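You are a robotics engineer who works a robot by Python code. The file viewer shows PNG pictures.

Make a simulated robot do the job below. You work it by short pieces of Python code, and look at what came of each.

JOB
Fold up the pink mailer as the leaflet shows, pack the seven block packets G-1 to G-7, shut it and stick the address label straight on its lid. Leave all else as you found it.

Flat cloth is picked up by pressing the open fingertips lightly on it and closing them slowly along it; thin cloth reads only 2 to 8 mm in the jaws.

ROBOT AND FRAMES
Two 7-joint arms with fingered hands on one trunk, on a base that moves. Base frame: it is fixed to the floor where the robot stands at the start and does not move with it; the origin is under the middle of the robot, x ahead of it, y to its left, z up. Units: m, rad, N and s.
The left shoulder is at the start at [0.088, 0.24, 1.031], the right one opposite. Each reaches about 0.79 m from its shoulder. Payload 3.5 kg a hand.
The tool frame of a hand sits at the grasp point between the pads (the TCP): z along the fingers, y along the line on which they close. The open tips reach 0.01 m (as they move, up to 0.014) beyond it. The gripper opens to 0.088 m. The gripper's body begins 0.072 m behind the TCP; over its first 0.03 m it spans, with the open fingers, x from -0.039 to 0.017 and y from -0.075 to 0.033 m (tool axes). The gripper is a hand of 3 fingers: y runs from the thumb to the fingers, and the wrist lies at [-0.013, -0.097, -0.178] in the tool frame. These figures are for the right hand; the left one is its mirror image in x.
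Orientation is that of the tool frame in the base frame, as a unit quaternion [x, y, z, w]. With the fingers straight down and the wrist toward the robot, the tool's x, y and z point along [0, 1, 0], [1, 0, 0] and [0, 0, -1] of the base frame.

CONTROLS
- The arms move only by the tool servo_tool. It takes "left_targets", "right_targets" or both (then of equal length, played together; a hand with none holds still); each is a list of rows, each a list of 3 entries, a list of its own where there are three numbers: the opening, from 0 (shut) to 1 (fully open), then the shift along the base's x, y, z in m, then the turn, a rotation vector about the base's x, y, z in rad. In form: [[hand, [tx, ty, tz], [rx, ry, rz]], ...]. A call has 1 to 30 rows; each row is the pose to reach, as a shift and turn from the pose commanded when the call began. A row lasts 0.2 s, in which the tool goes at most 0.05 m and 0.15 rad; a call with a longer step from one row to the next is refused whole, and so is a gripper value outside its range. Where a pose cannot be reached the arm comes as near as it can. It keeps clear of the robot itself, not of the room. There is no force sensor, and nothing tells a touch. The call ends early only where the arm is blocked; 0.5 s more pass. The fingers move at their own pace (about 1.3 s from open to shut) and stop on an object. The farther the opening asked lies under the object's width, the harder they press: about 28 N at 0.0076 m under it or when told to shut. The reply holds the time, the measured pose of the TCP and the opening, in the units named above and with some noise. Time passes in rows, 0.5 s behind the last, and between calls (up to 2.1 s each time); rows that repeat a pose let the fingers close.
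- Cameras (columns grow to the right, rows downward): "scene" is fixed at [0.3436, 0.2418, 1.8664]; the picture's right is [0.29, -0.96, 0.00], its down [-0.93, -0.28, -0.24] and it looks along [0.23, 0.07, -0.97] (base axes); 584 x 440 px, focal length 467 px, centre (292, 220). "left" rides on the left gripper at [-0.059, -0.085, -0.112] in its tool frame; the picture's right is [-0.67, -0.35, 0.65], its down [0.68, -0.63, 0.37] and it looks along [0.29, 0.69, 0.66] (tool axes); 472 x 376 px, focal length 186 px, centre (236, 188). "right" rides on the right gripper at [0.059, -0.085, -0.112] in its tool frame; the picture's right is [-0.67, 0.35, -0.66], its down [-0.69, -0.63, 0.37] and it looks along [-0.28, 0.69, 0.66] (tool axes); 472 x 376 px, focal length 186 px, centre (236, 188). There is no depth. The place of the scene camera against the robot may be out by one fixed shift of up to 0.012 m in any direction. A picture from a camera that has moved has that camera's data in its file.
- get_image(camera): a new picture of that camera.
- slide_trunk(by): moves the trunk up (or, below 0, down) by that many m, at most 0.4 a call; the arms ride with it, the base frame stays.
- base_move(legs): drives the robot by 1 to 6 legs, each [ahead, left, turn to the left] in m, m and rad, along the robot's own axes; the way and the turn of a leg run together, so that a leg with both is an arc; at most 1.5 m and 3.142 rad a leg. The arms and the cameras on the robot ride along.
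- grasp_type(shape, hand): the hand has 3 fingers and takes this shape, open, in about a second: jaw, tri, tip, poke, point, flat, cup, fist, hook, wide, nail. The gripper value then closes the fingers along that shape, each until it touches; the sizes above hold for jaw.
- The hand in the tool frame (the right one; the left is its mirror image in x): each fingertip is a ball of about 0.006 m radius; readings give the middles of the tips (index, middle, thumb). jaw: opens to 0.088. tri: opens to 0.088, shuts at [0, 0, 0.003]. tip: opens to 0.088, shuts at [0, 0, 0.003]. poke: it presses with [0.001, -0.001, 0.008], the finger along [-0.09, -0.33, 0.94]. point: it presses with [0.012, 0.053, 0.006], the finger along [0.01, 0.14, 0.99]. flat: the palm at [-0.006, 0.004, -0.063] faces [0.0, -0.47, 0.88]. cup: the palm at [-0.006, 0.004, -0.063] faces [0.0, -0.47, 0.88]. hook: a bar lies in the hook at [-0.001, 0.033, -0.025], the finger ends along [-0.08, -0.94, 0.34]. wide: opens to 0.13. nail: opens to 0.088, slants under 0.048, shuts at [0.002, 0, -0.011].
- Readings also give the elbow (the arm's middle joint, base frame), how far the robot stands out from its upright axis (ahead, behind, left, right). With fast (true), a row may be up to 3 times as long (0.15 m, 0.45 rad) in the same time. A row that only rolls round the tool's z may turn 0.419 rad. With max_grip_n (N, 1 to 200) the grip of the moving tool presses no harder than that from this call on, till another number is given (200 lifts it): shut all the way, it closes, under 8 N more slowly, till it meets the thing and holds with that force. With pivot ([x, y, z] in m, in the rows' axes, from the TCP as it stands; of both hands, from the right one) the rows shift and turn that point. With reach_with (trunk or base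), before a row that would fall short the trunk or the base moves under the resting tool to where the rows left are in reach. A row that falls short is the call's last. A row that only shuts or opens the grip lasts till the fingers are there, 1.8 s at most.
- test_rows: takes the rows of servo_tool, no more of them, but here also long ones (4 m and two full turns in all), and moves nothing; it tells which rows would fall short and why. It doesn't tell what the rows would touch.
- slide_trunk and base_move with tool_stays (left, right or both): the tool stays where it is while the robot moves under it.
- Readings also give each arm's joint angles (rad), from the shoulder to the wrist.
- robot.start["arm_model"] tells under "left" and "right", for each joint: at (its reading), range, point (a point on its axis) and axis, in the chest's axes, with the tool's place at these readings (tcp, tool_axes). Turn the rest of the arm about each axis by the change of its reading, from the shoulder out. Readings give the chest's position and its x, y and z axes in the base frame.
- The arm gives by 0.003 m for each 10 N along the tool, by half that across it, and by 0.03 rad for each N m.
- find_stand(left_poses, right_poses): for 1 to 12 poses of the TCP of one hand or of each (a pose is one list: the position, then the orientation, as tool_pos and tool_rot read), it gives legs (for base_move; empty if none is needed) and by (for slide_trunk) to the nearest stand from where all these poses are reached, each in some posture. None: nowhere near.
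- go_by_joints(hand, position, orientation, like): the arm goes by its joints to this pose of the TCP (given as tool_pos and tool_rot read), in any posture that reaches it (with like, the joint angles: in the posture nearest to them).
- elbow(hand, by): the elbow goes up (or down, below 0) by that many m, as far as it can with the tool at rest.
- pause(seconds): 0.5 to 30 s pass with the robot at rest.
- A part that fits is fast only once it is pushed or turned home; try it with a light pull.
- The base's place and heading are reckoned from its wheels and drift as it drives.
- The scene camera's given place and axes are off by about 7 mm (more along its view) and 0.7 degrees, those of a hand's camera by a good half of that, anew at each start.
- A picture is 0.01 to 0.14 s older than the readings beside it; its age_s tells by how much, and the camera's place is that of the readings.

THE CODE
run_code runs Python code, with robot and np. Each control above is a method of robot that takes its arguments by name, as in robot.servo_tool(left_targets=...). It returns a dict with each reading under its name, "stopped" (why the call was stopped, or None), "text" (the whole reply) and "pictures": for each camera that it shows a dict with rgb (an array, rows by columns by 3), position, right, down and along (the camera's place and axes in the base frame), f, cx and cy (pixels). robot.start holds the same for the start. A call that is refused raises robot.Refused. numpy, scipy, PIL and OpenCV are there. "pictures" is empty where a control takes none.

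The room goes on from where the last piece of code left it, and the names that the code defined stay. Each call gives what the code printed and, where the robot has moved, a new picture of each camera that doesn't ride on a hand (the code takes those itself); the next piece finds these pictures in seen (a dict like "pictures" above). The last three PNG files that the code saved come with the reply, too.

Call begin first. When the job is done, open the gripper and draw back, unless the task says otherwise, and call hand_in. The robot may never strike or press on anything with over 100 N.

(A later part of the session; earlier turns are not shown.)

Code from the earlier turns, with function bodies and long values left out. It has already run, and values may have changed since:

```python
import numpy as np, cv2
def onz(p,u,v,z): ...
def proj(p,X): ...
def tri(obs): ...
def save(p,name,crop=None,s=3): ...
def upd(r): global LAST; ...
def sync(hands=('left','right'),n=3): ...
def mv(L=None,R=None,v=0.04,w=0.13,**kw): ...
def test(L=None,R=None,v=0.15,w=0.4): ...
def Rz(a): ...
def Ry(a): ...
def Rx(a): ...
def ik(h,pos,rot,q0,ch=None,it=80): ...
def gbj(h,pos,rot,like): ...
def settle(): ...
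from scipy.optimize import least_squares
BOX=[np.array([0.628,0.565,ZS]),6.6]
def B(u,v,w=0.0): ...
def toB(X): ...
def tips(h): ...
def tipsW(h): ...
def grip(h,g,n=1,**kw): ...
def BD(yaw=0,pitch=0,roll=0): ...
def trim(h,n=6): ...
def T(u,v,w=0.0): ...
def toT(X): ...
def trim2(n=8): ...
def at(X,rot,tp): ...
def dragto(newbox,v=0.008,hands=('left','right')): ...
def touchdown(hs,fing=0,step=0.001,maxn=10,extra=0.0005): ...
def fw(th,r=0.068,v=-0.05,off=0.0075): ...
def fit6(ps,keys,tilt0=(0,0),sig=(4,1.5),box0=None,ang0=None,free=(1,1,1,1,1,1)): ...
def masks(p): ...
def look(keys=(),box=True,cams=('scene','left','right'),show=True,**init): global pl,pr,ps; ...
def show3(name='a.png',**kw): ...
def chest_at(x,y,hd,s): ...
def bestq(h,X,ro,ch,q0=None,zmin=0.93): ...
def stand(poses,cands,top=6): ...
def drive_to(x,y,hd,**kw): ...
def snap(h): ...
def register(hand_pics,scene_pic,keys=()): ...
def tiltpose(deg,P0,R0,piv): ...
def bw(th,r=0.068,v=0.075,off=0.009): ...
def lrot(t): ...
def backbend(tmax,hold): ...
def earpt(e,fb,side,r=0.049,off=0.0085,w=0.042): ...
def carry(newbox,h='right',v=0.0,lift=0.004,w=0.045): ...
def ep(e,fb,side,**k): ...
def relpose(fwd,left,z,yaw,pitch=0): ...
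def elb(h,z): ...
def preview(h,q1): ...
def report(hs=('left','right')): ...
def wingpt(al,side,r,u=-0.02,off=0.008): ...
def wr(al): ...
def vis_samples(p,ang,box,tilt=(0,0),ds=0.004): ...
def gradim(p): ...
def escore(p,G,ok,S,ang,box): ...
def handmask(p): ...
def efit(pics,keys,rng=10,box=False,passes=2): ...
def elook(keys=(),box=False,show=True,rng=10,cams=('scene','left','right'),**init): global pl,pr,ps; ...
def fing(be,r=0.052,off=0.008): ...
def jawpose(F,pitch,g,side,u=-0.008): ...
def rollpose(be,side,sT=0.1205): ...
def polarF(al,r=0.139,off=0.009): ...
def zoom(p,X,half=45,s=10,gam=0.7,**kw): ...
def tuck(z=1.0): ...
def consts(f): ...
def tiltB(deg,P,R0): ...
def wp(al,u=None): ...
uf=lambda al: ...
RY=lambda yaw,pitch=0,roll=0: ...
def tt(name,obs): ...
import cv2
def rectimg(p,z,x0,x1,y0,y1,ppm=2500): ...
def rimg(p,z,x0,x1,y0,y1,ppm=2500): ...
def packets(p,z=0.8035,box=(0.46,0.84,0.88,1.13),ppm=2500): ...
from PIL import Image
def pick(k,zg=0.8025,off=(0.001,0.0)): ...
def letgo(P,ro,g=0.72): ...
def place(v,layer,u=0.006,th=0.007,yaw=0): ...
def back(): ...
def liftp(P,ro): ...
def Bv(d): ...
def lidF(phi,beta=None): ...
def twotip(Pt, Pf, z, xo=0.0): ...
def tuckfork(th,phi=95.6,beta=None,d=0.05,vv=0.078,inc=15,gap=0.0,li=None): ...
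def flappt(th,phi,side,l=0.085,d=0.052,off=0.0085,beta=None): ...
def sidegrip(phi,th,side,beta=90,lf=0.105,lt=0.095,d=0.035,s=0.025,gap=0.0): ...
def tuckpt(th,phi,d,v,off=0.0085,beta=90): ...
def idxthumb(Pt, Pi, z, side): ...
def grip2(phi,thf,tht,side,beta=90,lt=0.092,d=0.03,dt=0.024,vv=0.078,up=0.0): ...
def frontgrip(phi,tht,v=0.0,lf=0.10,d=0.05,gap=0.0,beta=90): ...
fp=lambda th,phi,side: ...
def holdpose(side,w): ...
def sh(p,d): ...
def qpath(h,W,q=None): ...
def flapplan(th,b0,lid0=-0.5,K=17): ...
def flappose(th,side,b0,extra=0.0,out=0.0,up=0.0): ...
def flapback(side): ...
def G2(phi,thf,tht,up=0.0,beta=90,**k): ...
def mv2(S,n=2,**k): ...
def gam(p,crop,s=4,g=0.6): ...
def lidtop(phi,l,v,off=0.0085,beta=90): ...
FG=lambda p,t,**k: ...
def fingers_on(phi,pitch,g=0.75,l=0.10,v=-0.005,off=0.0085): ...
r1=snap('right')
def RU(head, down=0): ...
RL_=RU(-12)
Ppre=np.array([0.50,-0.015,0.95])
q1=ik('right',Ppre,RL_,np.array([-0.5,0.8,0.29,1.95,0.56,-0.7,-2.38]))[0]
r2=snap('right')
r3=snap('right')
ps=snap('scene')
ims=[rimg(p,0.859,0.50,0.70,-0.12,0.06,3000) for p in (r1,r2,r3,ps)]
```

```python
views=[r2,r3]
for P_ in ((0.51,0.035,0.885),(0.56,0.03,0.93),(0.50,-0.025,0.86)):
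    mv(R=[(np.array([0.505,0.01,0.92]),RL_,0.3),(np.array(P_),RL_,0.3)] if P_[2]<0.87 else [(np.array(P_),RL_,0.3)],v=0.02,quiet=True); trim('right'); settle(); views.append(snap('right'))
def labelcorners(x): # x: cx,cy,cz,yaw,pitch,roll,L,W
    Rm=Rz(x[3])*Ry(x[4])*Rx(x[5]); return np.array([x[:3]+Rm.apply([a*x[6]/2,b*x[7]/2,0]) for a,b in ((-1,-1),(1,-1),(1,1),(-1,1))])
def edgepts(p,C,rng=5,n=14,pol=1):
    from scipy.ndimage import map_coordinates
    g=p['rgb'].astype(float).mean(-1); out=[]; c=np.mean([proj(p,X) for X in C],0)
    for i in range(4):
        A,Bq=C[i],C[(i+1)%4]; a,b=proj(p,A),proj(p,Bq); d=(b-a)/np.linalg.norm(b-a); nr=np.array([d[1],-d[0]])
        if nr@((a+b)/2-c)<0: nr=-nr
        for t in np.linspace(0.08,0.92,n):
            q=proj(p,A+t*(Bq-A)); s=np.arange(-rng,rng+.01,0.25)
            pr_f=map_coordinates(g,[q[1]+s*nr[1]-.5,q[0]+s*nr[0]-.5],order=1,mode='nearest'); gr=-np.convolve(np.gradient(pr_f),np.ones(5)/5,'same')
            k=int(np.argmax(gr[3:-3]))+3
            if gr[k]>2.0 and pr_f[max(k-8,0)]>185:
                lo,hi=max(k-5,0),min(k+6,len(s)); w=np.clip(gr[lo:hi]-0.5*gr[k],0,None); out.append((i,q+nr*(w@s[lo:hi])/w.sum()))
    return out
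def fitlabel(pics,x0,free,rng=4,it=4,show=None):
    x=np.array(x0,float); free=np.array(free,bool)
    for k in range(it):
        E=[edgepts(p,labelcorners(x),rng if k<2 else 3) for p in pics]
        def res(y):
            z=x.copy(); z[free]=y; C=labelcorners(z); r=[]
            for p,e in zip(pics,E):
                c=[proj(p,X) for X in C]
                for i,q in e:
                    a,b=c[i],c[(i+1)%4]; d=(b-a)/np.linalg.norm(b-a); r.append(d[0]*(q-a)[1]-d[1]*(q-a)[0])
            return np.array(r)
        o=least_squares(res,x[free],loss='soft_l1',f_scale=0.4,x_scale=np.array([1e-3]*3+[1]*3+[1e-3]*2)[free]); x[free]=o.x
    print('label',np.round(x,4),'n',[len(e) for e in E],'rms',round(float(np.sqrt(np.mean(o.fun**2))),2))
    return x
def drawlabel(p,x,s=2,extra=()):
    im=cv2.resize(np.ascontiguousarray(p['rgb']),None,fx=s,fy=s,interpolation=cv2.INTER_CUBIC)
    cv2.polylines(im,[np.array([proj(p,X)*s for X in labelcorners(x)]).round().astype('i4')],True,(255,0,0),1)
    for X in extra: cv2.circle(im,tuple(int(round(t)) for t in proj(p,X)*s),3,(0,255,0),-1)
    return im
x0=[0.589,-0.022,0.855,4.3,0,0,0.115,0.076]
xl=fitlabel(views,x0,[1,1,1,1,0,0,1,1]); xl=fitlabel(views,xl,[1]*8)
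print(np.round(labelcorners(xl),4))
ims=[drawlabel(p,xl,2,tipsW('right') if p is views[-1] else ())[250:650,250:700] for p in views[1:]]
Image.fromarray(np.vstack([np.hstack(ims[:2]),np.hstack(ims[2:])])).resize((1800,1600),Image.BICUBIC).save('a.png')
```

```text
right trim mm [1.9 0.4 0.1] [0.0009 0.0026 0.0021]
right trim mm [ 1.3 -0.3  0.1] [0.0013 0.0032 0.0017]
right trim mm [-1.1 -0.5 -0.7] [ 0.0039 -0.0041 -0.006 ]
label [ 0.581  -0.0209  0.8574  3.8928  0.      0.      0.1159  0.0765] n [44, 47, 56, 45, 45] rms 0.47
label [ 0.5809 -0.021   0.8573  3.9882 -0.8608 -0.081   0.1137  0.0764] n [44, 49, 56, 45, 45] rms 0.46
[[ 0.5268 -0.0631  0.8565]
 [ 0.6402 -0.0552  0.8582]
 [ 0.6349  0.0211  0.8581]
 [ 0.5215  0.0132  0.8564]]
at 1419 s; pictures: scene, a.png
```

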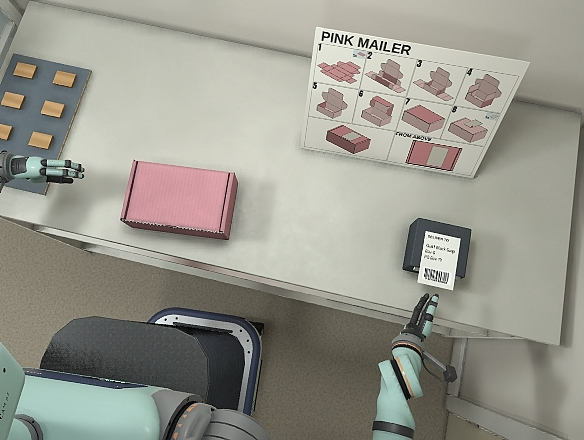

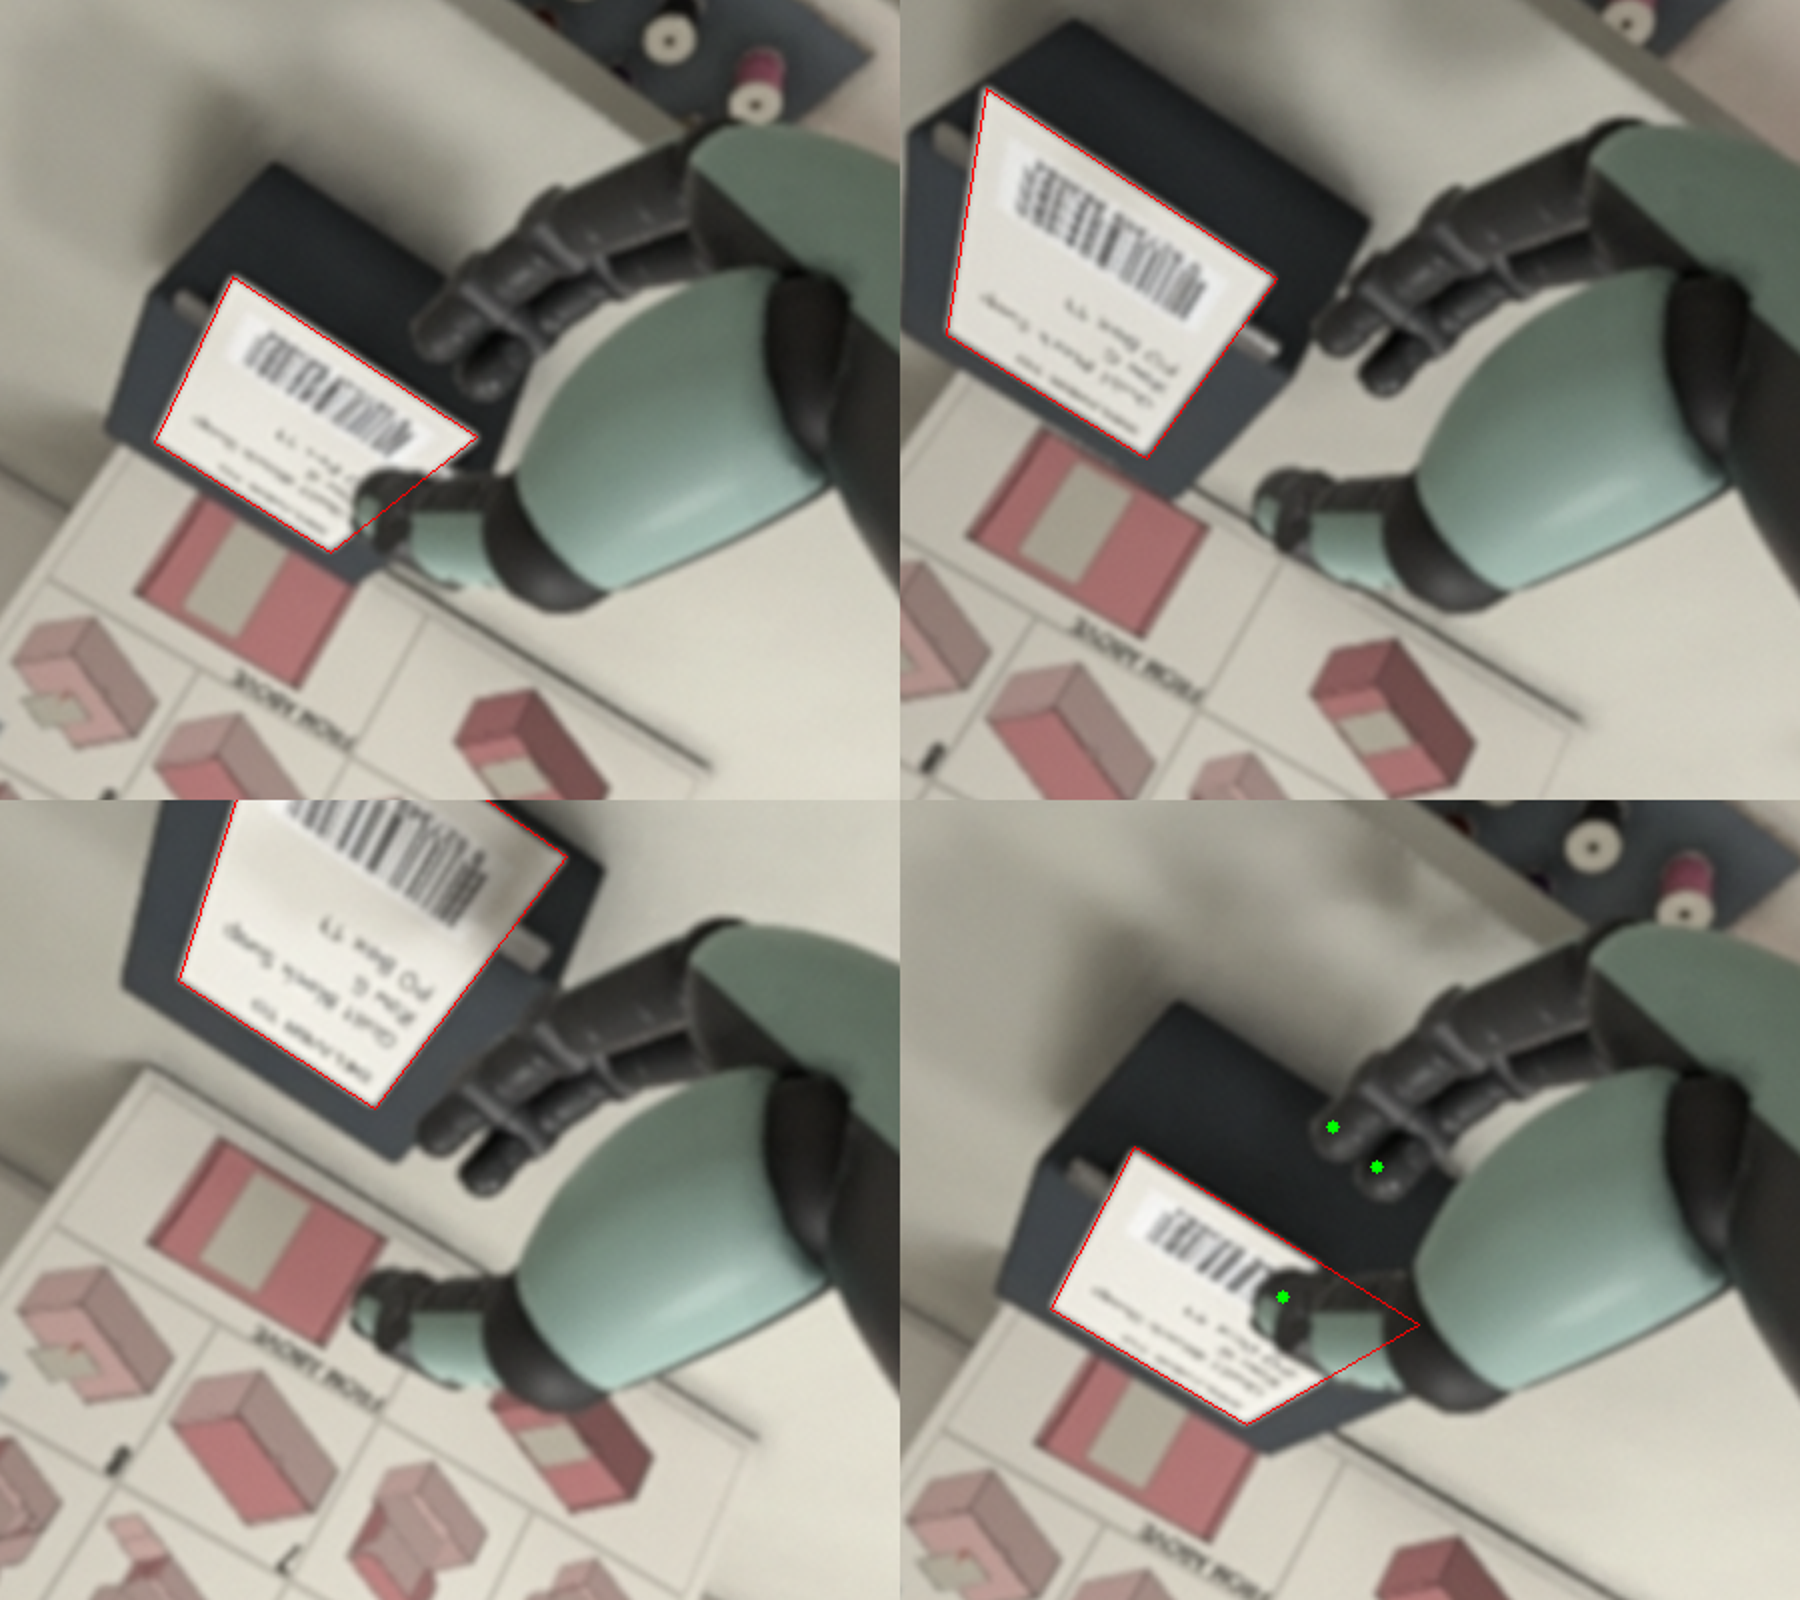

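```python
bar=tri([(views[2],219.7,212.3),(views[3],263,162.5)]); print(bar)
Rl=Rz(4.0); ne=np.array([0.5241,-0.025,0.8565]); print('bar ahead of edge',Rl.inv().apply(bar[0]-ne))
Pg=ne+Rl.apply([0.010,0,0])-RL_.apply([0,0,0.003])
print(Pg)
mv(R=[(Pg-RL_.apply([0,0,0.025]),RL_,0.25)],v=0.01,quiet=True); trim('right')
mv(R=[(Pg,RL_,0.25)],v=0.005); trim('right'); mv(R=[(Pg,RL_,0.25)],quiet=True); settle()
r5=snap('right'); ps=snap('scene')
print(np.round([Rl.inv().apply(t-ne) for t in tipsW('right')],4))
Image.fromarray(drawlabel(r5,xl,5,tipsW('right'))[800:1500,750:1550]).save('a.png')
save(ps,'b.png',crop=(395,215,485,330),s=7)
```

```text
(array([0.54438569, 0.02640082, 0.85550731]), [array([0.1, 0.1]), array([-0.1, -0.1])])
bar ahead of edge [ 0.02382181  0.04986055 -0.00099269]
[ 0.5311412 -0.0236787  0.8565   ]
right trim mm [ 0.5 -0.4  1. ] [-0.004  -0.0059  0.0024]
right err mm [-0.6  0.8 -1.6] rot [0.003 0.006 0.003] w 0.0215 q [-0.6  0.9  0.2  1.9  0.6 -0.6 -2.4] el [0.08 0.03 1.03]
right trim mm [-0.8  1.  -1.5] [0.0021 0.0072 0.0031]
[[ 0.0088 -0.0061 -0.0161]
 [ 0.0142  0.0065 -0.0164]
 [ 0.0096 -0.0011  0.0167]]
at 1428 s; pictures: scene, a.png, b.png
```

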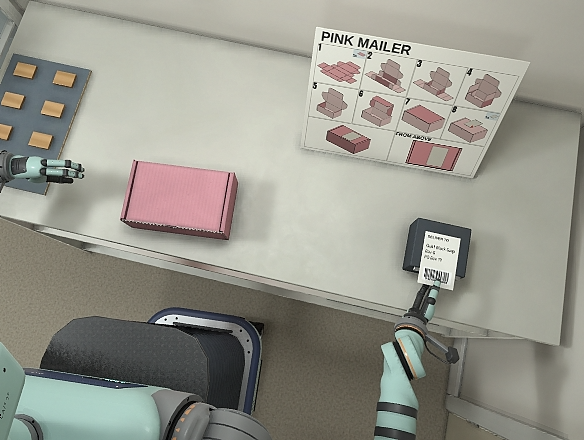

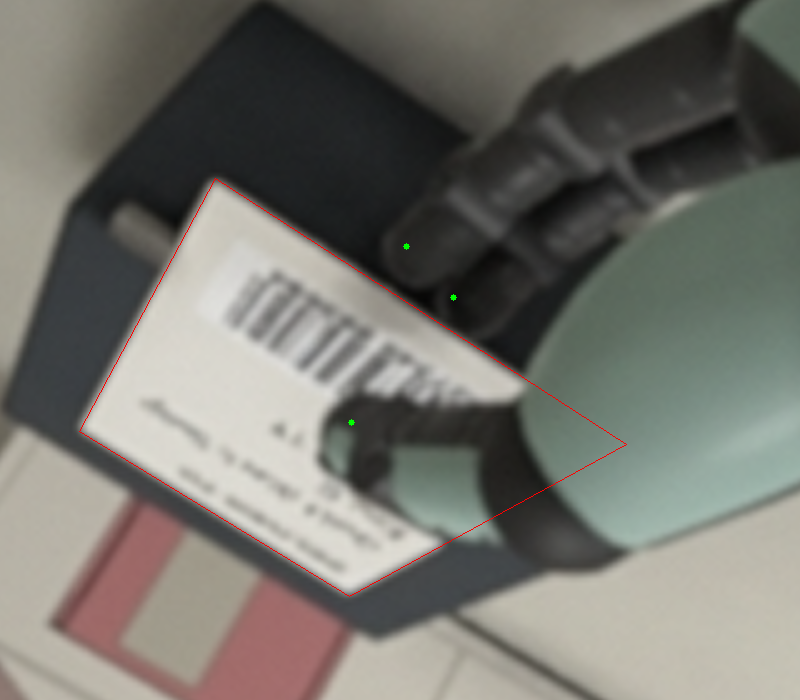

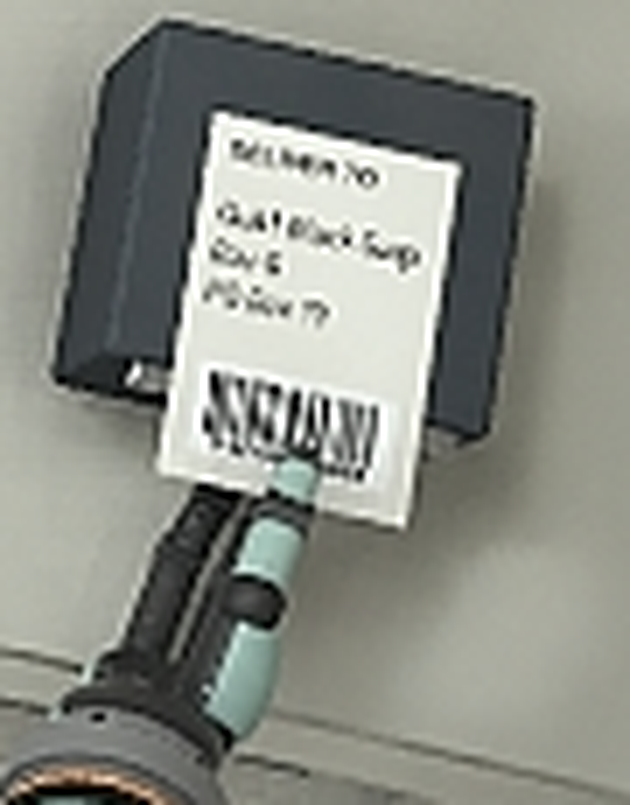

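```python
grip('right',0.0,n=3,max_grip_n=10)
settle(); r6=snap('right'); ps=snap('scene'); report(('right',))
print(np.round([Rl.inv().apply(t-ne) for t in tipsW('right')],4))
Image.fromarray(drawlabel(r6,xl,5,tipsW('right'))[800:1500,750:1550]).save('a.png')
save(ps,'b.png',crop=(395,205,485,330),s=7)
```

```text
right err mm [ 0.5 -1.3  0.3] rot [-0.003 -0.003 -0.004] w 0.0002 q [-0.5  0.9  0.3  1.9  0.6 -0.6 -2.4] el [0.09 0.03 1.03]
[[ 0.0071 -0.0062  0.0007]
 [ 0.0139  0.0082 -0.0021]
 [ 0.0094 -0.0012  0.0083]]
at 1430 s; pictures: scene, a.png, b.png
```

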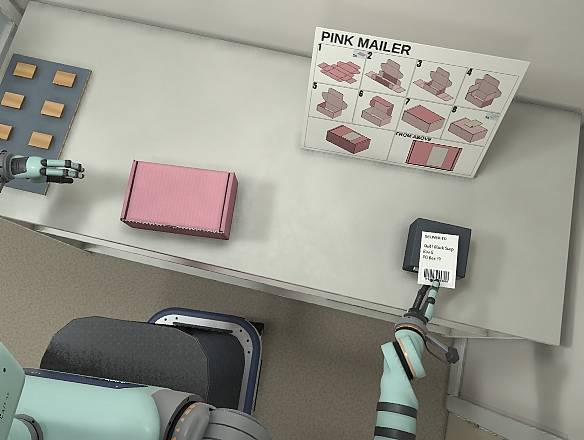

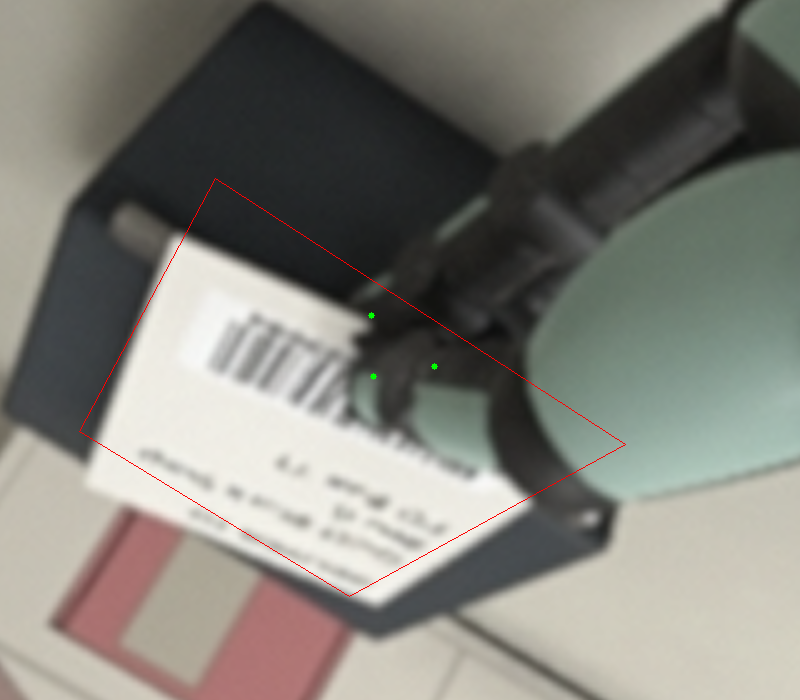

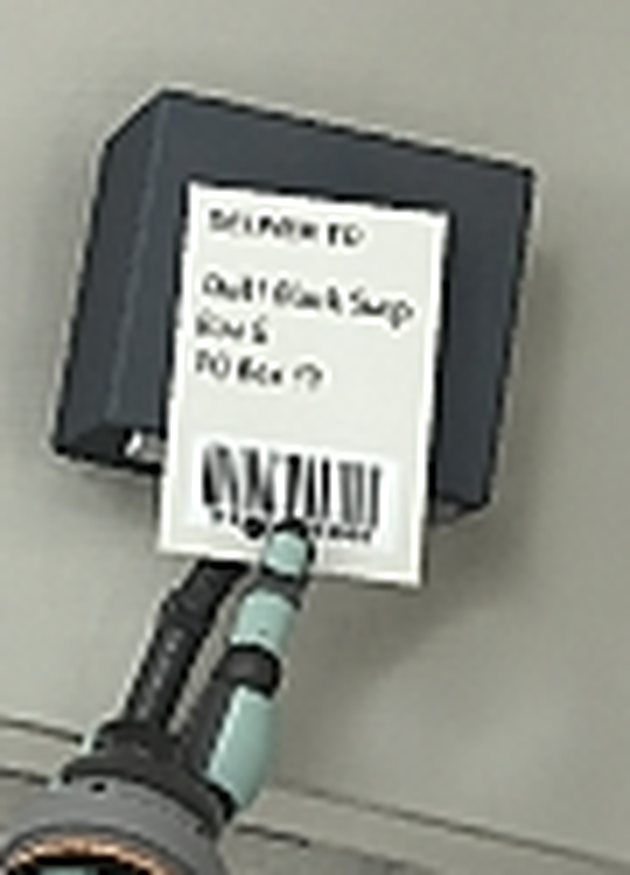

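```python
def pnp_label(obs,x0):
    def res(y):
        C=labelcorners(np.r_[y,0.1140,0.0763]); return np.concatenate([(proj(p,C[i])-np.array(uv))*w for p,i,uv,w in obs])
    o=least_squares(res,x0[:6],x_scale=[1e-3]*3+[1]*3); print(np.round(o.x,4),np.round(o.fun,1)); return np.r_[o.x,0.1140,0.0763]
S7=lambda u,v:(395+u/7,205+v/7); R5=lambda u,v:((750+u)/5,(800+v)/5)
xh=pnp_label([(r6,0,R5(172,233),1),(r6,1,R5(85,483),1),(r6,2,R5(375,604),1),(ps,0,S7(421,585),.5),(ps,1,S7(447,212),.5),(ps,2,S7(190,182),.5),(ps,3,S7(158,550),.5)],xl)
print(np.round(labelcorners(xh),4))
print(np.round(tips('right'),4))
```

```text
[ 0.5895 -0.0173  0.8579  8.8835 -1.2397 -6.615 ] [-0.2 -0.1  0.3  0.2 -0.9 -0.2 -0.7 -0.  -0.9  0.2 -0.7  0.4 -0.5  0.2]
[[ 0.539  -0.0636  0.8611]
 [ 0.6516 -0.046   0.8635]
 [ 0.6401  0.0289  0.8548]
 [ 0.5275  0.0113  0.8523]]
[[ 0.0056 -0.0004  0.0012]
 [-0.0102  0.0024  0.0037]
 [ 0.0001 -0.008   0.002 ]]
at 1430 s; pictures: none, as the robot has not moved
```

```python
mv(R=[(Pg+[-0.002,0,0.012],RL_,0.0)],v=0.003,quiet=True)
mv(R=[(Pg+[-0.006,0,0.04],RL_,0.0)],v=0.008)
trim('right'); settle(); r7=snap('right'); ps=snap('scene')
print(np.round(tips('right'),4))
save(r7,'a.png',crop=(150,160,310,300),s=5)
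save(ps,'b.png',crop=(395,205,485,330),s=7)
```

```text
right err mm [ 0.7 -0.   1.3] rot [-0.003 -0.003 -0.004] w 0.0002 q [-0.6  0.9  0.3  2.   0.7 -0.6 -2.3] el [0.07 0.02 1.06]
right trim mm [ 0.6 -0.1  0.9] [-0.0033 -0.0027 -0.005 ]
[[ 0.0057 -0.0002  0.0023]
 [-0.0102  0.0024  0.0037]
 [ 0.0015 -0.0072  0.0016]]
at 1436 s; pictures: scene, a.png, b.png
```

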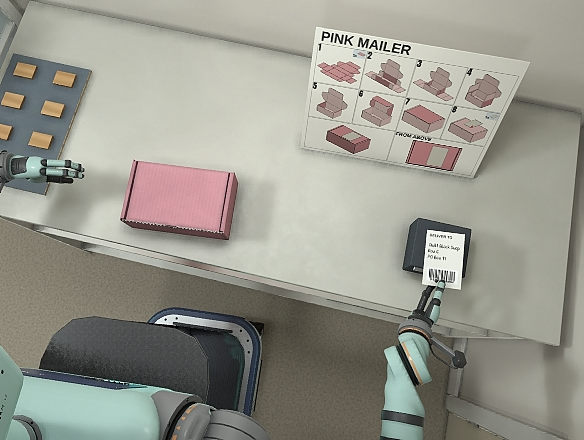

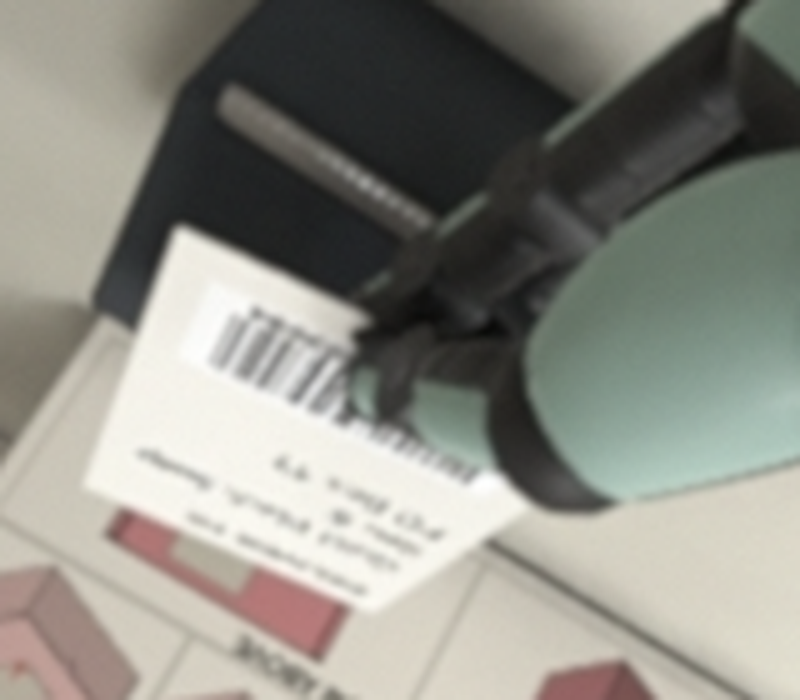

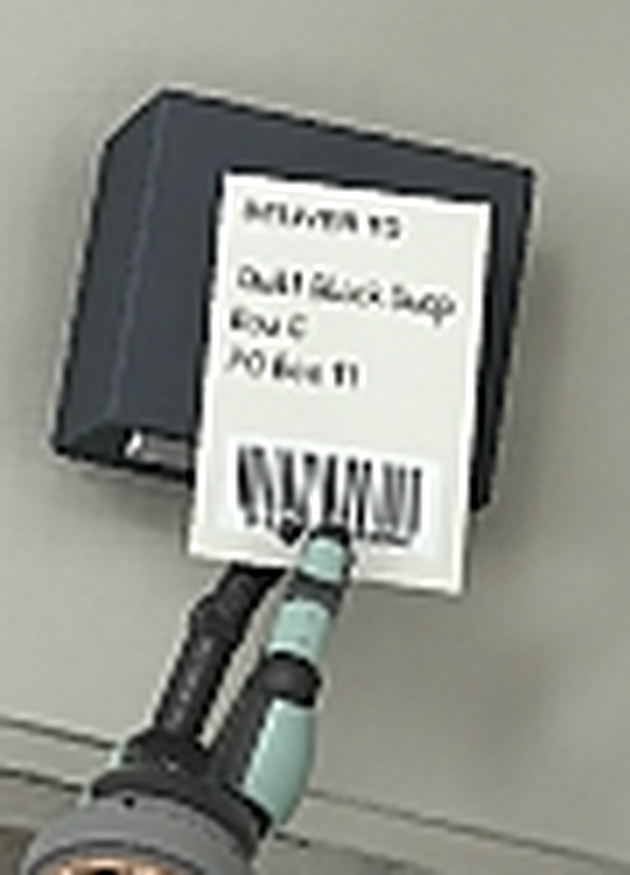

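```python
Rh=Rz(9)*Ry(8)*Rx(6.5)*Rz(-9)*RL_
Rw=[(np.array([0.53,-0.01,0.94]),RL_,0.0),(np.array([0.55,0.25,0.94]),RL_,0.0),(B(-0.045,-0.14,0.155),Rh,0.0),(B(-0.05,-0.02,0.15),Rh,0.0)]
test(R=Rw)
print(np.round(LAST['right_joint angles'],2))
```

```text
6 rows: every row is in reach
right fingertips at the last pose, as now bent (base frame): [[0.515, 0.526, 0.932], [0.519, 0.542, 0.931], [0.517, 0.531, 0.94]]
[-0.62  0.9   0.34  2.    0.65 -0.65 -2.35]
at 1436 s; pictures: scene
```

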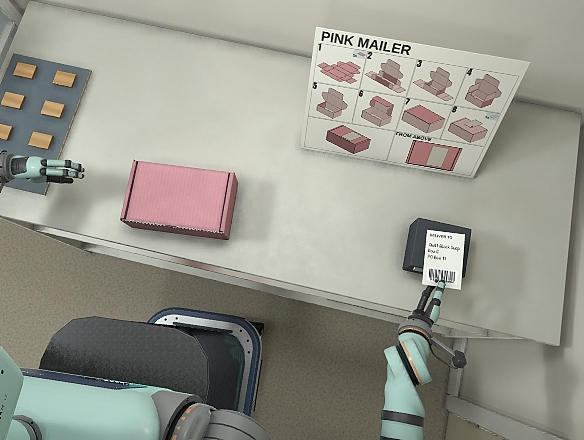

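```python
LV=[]
for P_,ro in ((B(0.03,0.14,0.17),BD(-75,-10)),(B(0.065,0.07,0.17),BD(-80,0))):
    mv(L=[(P_,ro,0.5)],v=0.025,quiet=True); trim('left'); settle(); LV.append(snap('left'))
psb=snap('scene')
mv(R=Rw,v=0.025)
trim('right'); settle(); report()
pl=snap('left'); pr=snap('right'); ps=snap('scene')
save(LV[1],'a.png',s=2); save(pl,'b.png',s=3)
```

```text
left trim mm [ 2.  -2.5  0.3] [ 0.0018  0.0023 -0.0045]
left trim mm [-0.3  1.9  0.8] [-0.0059 -0.001   0.002 ]
right err mm [ 2.1 -0.  -1.4] rot [0.002 0.001 0.003] w 0.0002 q [ 0.5 -0.  -0.9  2.   0.5 -2.6 -0.9] el [0.3  0.33 0.91]
right trim mm [ 2.3 -0.5 -1.9] [0.0032 0.0018 0.0019]
left err mm [-0.8  1.3 -1.2] rot [-0.002 -0.     0.002] w 0.0434 q [ 1.   0.6 -0.6  1.5  1.8 -1.6 -0.1] el [0.36 0.89 1.06]
right err mm [-0.  -0.   0.1] rot [-0.  0.  0.] w 0.0002 q [ 0.5 -0.  -0.9  2.   0.5 -2.6 -0.9] el [0.3  0.33 0.92]
at 1458 s; pictures: scene, a.png, b.png
```

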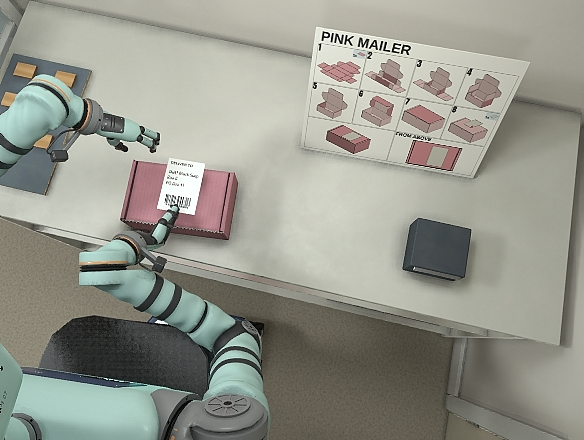

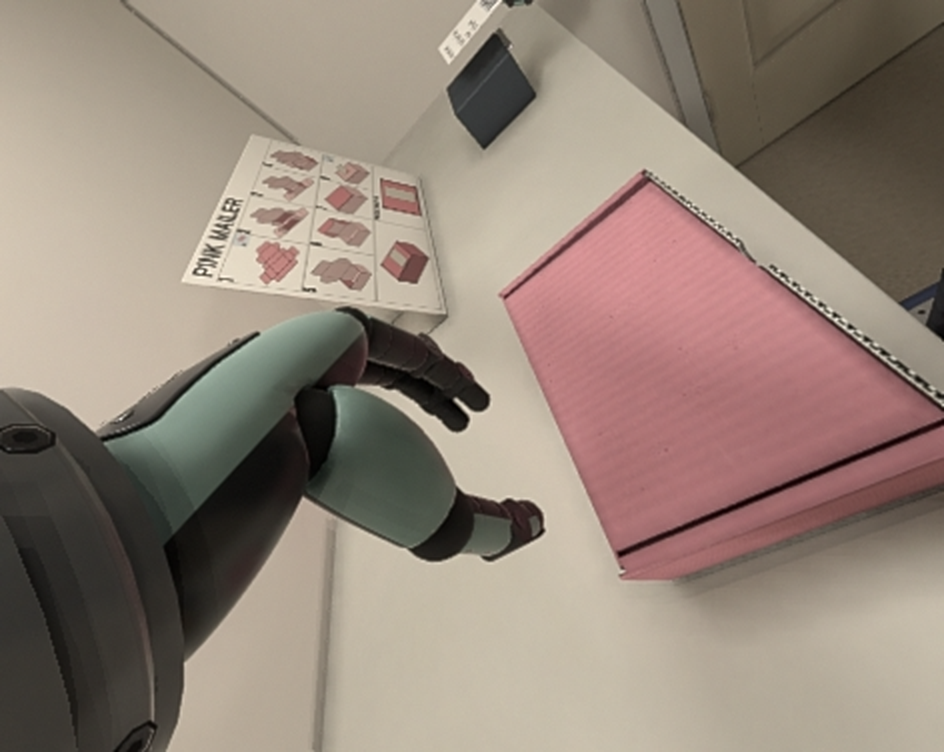

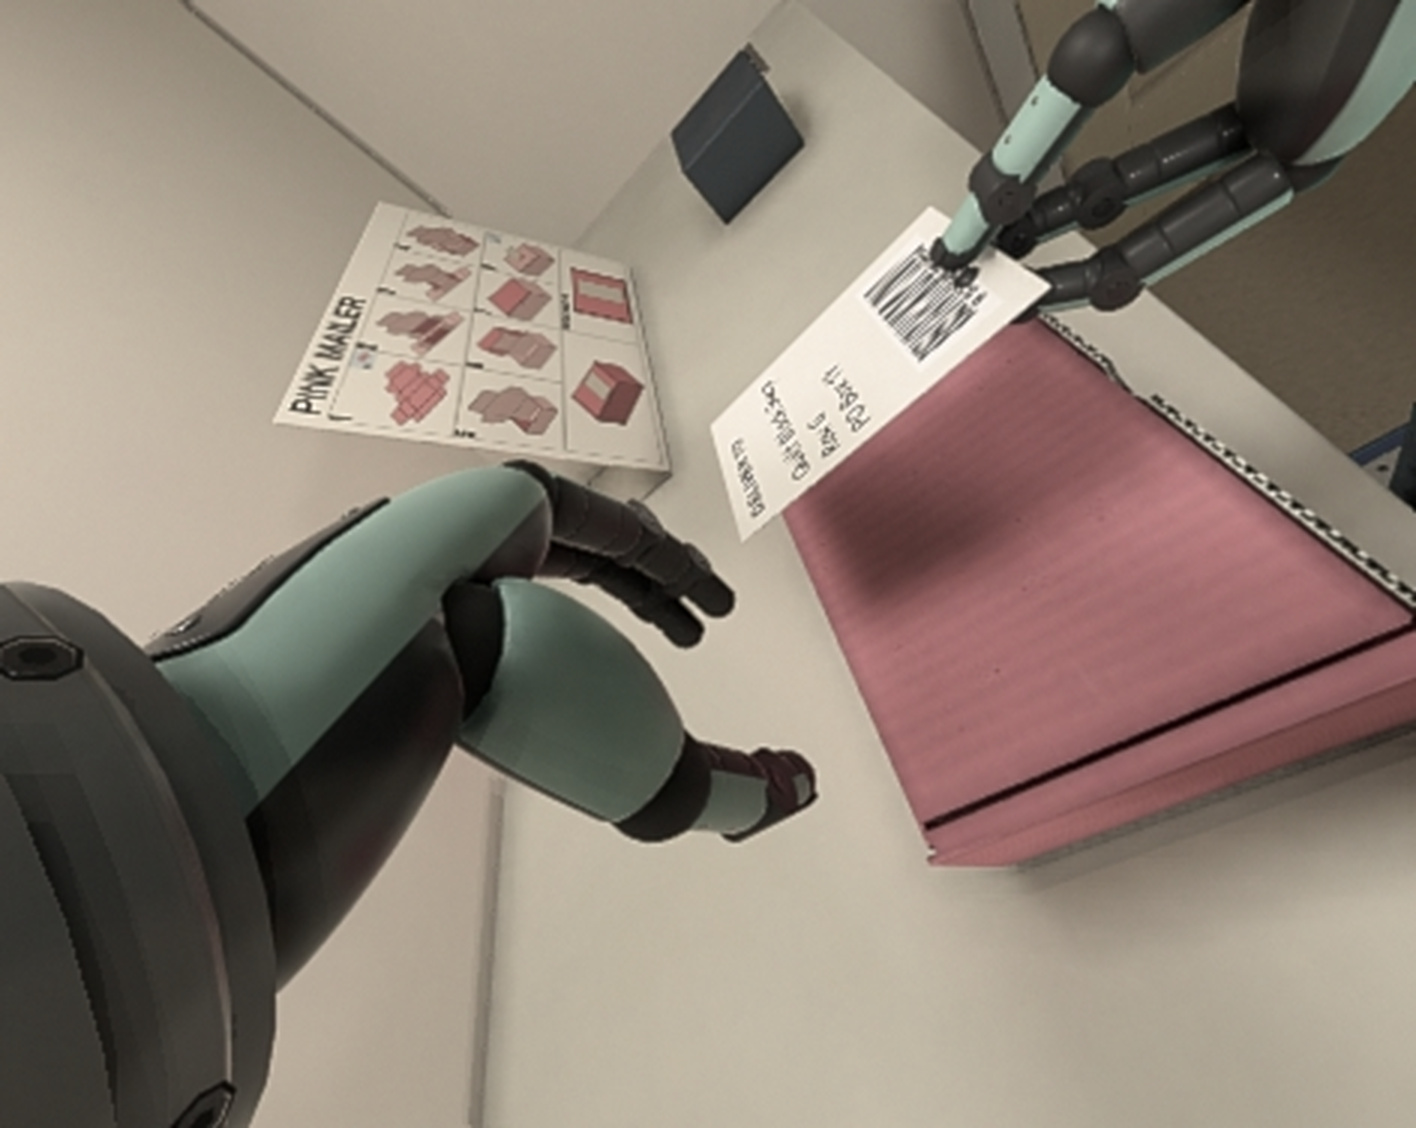

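```python
p=LV[1]
for nm,uv,w in (('far-left',(618,551),0.0837),('far-right',(505,299),0.0837),('near-right',(646,180),0.080),('near-left',(939,415),0.080)):
    print(nm,np.round(toB(onz(p,uv[0]/2,uv[1]/2,BOX[0][2]+w)),4))
def rimgB(p,w,u0,u1,v0,v1,ppm=4000,slope=0.0):
    H=int((u1-u0)*ppm); W=int((v1-v0)*ppm)
    us=u1-(np.arange(H)+.5)/ppm; vs=v1-(np.arange(W)+.5)/ppm
    U,Vg=np.meshgrid(us,vs,indexing='ij'); X=BOX[0]+Rz(BOX[1]).apply(np.stack([U,Vg,w+slope*U],-1).reshape(-1,3)).reshape(H,W,3)
    d=X-np.array(p['position']); dz=d@np.array(p['along'])
    u=p['cx']+p['f']*(d@np.array(p['right']))/dz; v=p['cy']+p['f']*(d@np.array(p['down']))/dz; u[dz<=0]=-9
    im=cv2.remap(np.ascontiguousarray(p['rgb']),(u-.5).astype('f4'),(v-.5).astype('f4'),cv2.INTER_CUBIC)
    def P(u_,v_): return (int(round((v1-v_)*ppm)),int(round((u1-u_)*ppm)))
    cv2.rectangle(im,P(0.0703,0.102),P(-0.0677,-0.102),(0,0,255),1)
    cv2.rectangle(im,P(0.001+0.057,-0.02+0.038),P(0.001-0.057,-0.02-0.038),(0,200,0),1)
    return im
ims=[rimgB(q,0.082,-0.085,0.085,-0.125,0.125,3600,0.027) for q in (LV[0],LV[1],psb,pr)]
Image.fromarray(np.vstack([np.hstack(ims[:2]),np.hstack(ims[2:])])).save('a.png')
obs=[(pl,0,(932/3,206/3),1),(pl,1,(710/3,428/3),1),(pl,2,(743/3,542/3),1),(pl,3,(1049/3,285/3),1)]
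x0=np.r_[B(0.0,-0.02,0.145),9,8,0,0.114,0.0763]
xh=pnp_label(obs,x0)
xh=fitlabel([pl,pr,ps],xh,[1,1,1,1,1,1,0,0],rng=3)
print(np.round([toB(c) for c in labelcorners(xh)],4))
Image.fromarray(np.hstack([drawlabel(pl,xh,4)[200:800,850:1500],drawlabel(pr,xh,4)[700:1300,550:1200],drawlabel(ps,xh,8)[1200:1800,1150:1800]])).save('b.png')
```

```text
far-left [0.0638 0.102  0.0837]
far-right [ 0.064  -0.1009  0.0837]
near-right [-0.0663 -0.105   0.08  ]
near-left [-0.0664  0.1004  0.08  ]
[0.5673 0.5355 0.9316 8.4412 3.8381 6.0103] [-0.6  0.2  0.6 -0.5 -0.3  0.2  0.3 -0. ]
label [0.5672 0.5385 0.933  8.3313 3.9985 6.9592 0.114  0.0763] n [50, 46, 52] rms 1.1
[[-0.054  -0.0605  0.1489]
 [ 0.0597 -0.0618  0.141 ]
 [ 0.0612  0.0139  0.1502]
 [-0.0525  0.0152  0.1581]]
at 1458 s; pictures: a.png, b.png
```

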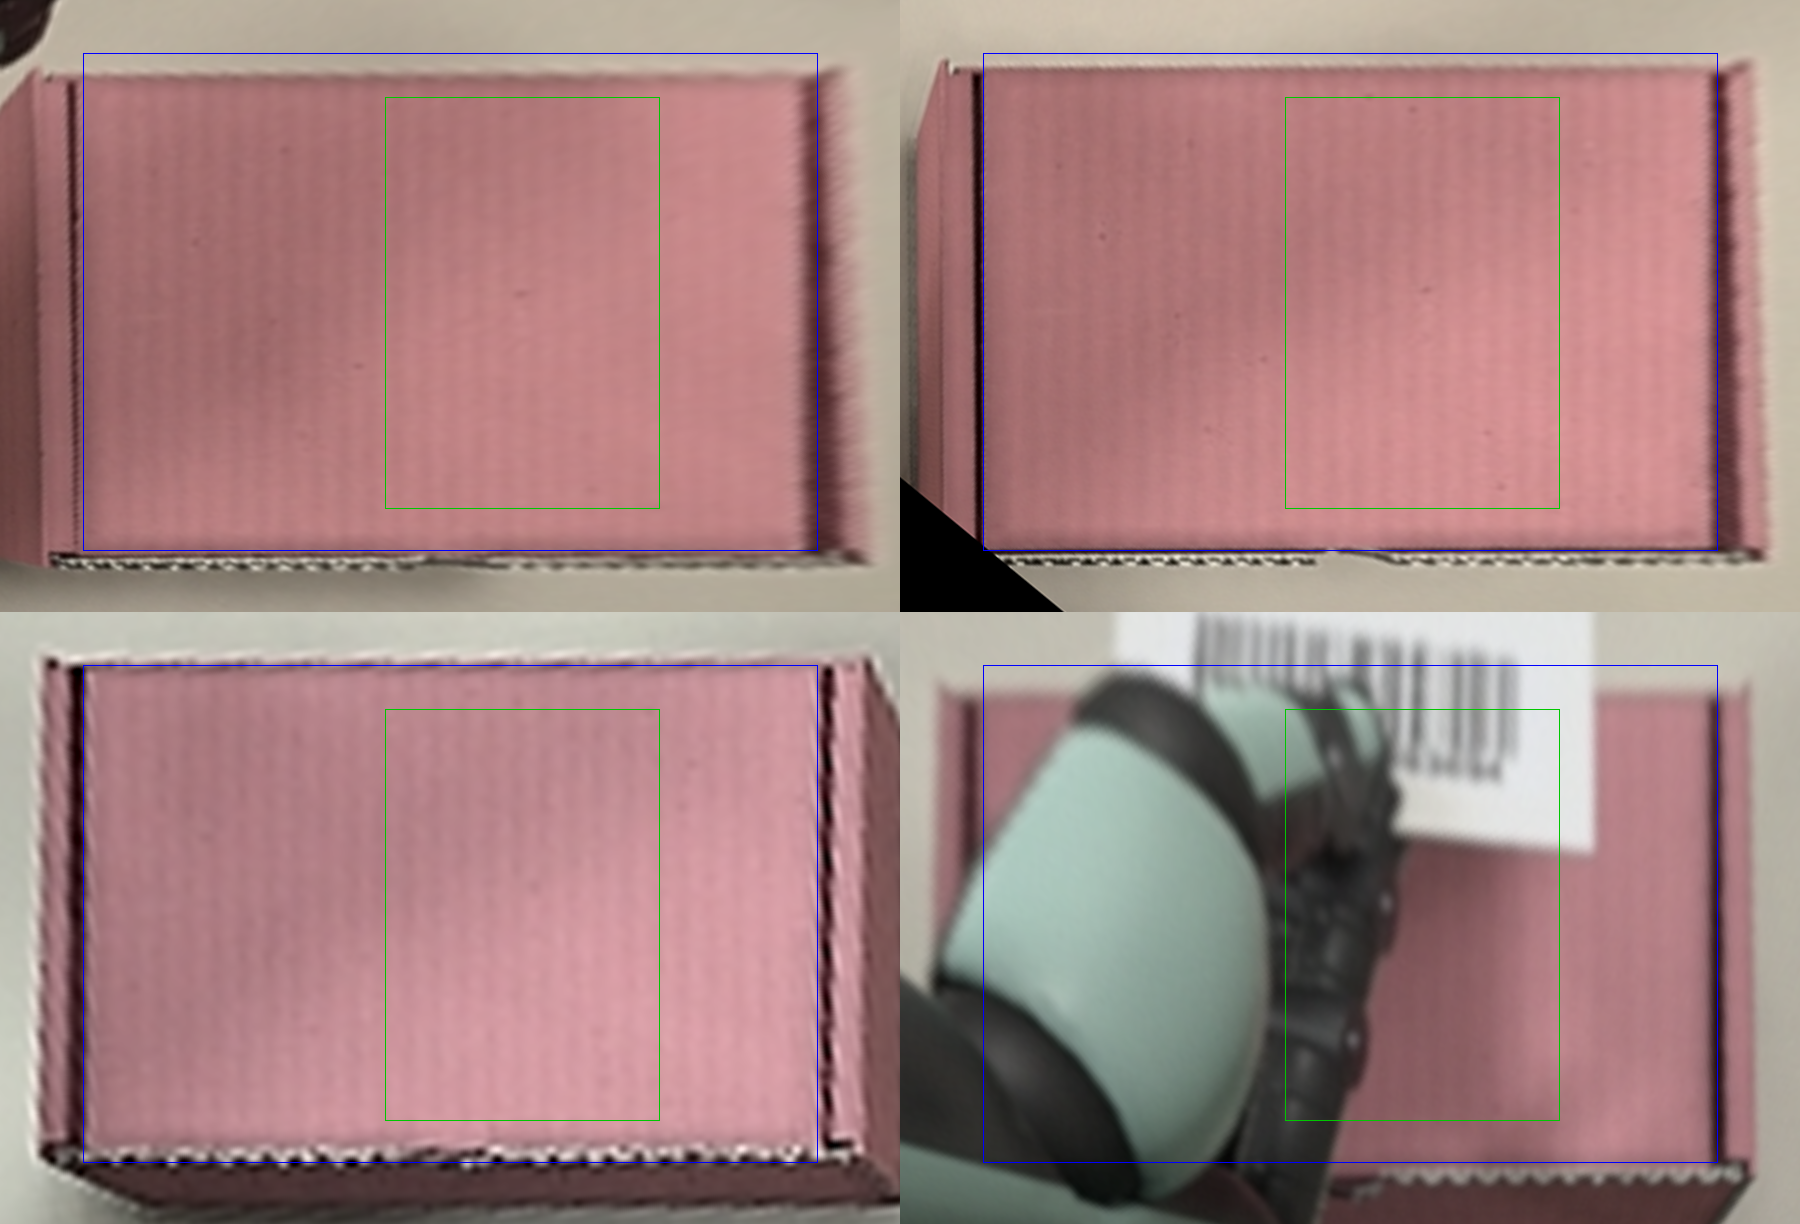

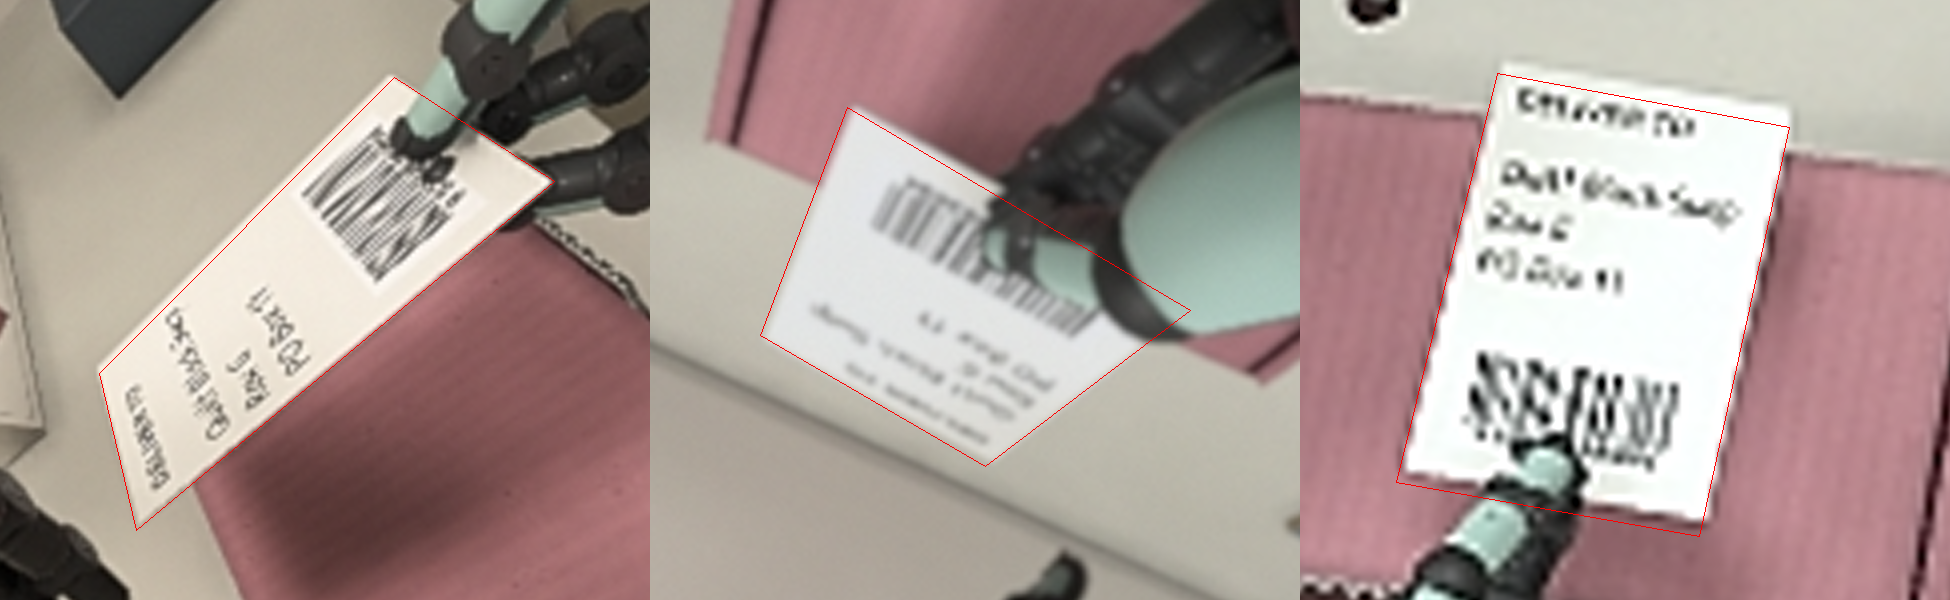

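```python
pl=snap('left'); pr=snap('right'); ps=snap('scene')
Image.fromarray(drawlabel(pl,xh,2)).save('a.png')
Image.fromarray(drawlabel(pr,xh,2)).save('b.png')
save(ps,'c.png',s=2)
print(LAST.keys())
```

```text
dict_keys(['stopped', 'text', 'time_s', 'left_tool_pos', 'left_tool_rot', 'left_grip_width', 'left_shape', 'left_fingertips', 'left_joint angles', 'left_elbow', 'right_tool_pos', 'right_tool_rot', 'right_grip_width', 'right_shape', 'right_fingertips', 'right_joint angles', 'right_elbow', 'trunk travel left (down, up)', 'robot x, y, heading', 'stands out', 'chest position', 'chest axes', 'pictures'])
at 1458 s; pictures: a.png, b.png, c.png
```

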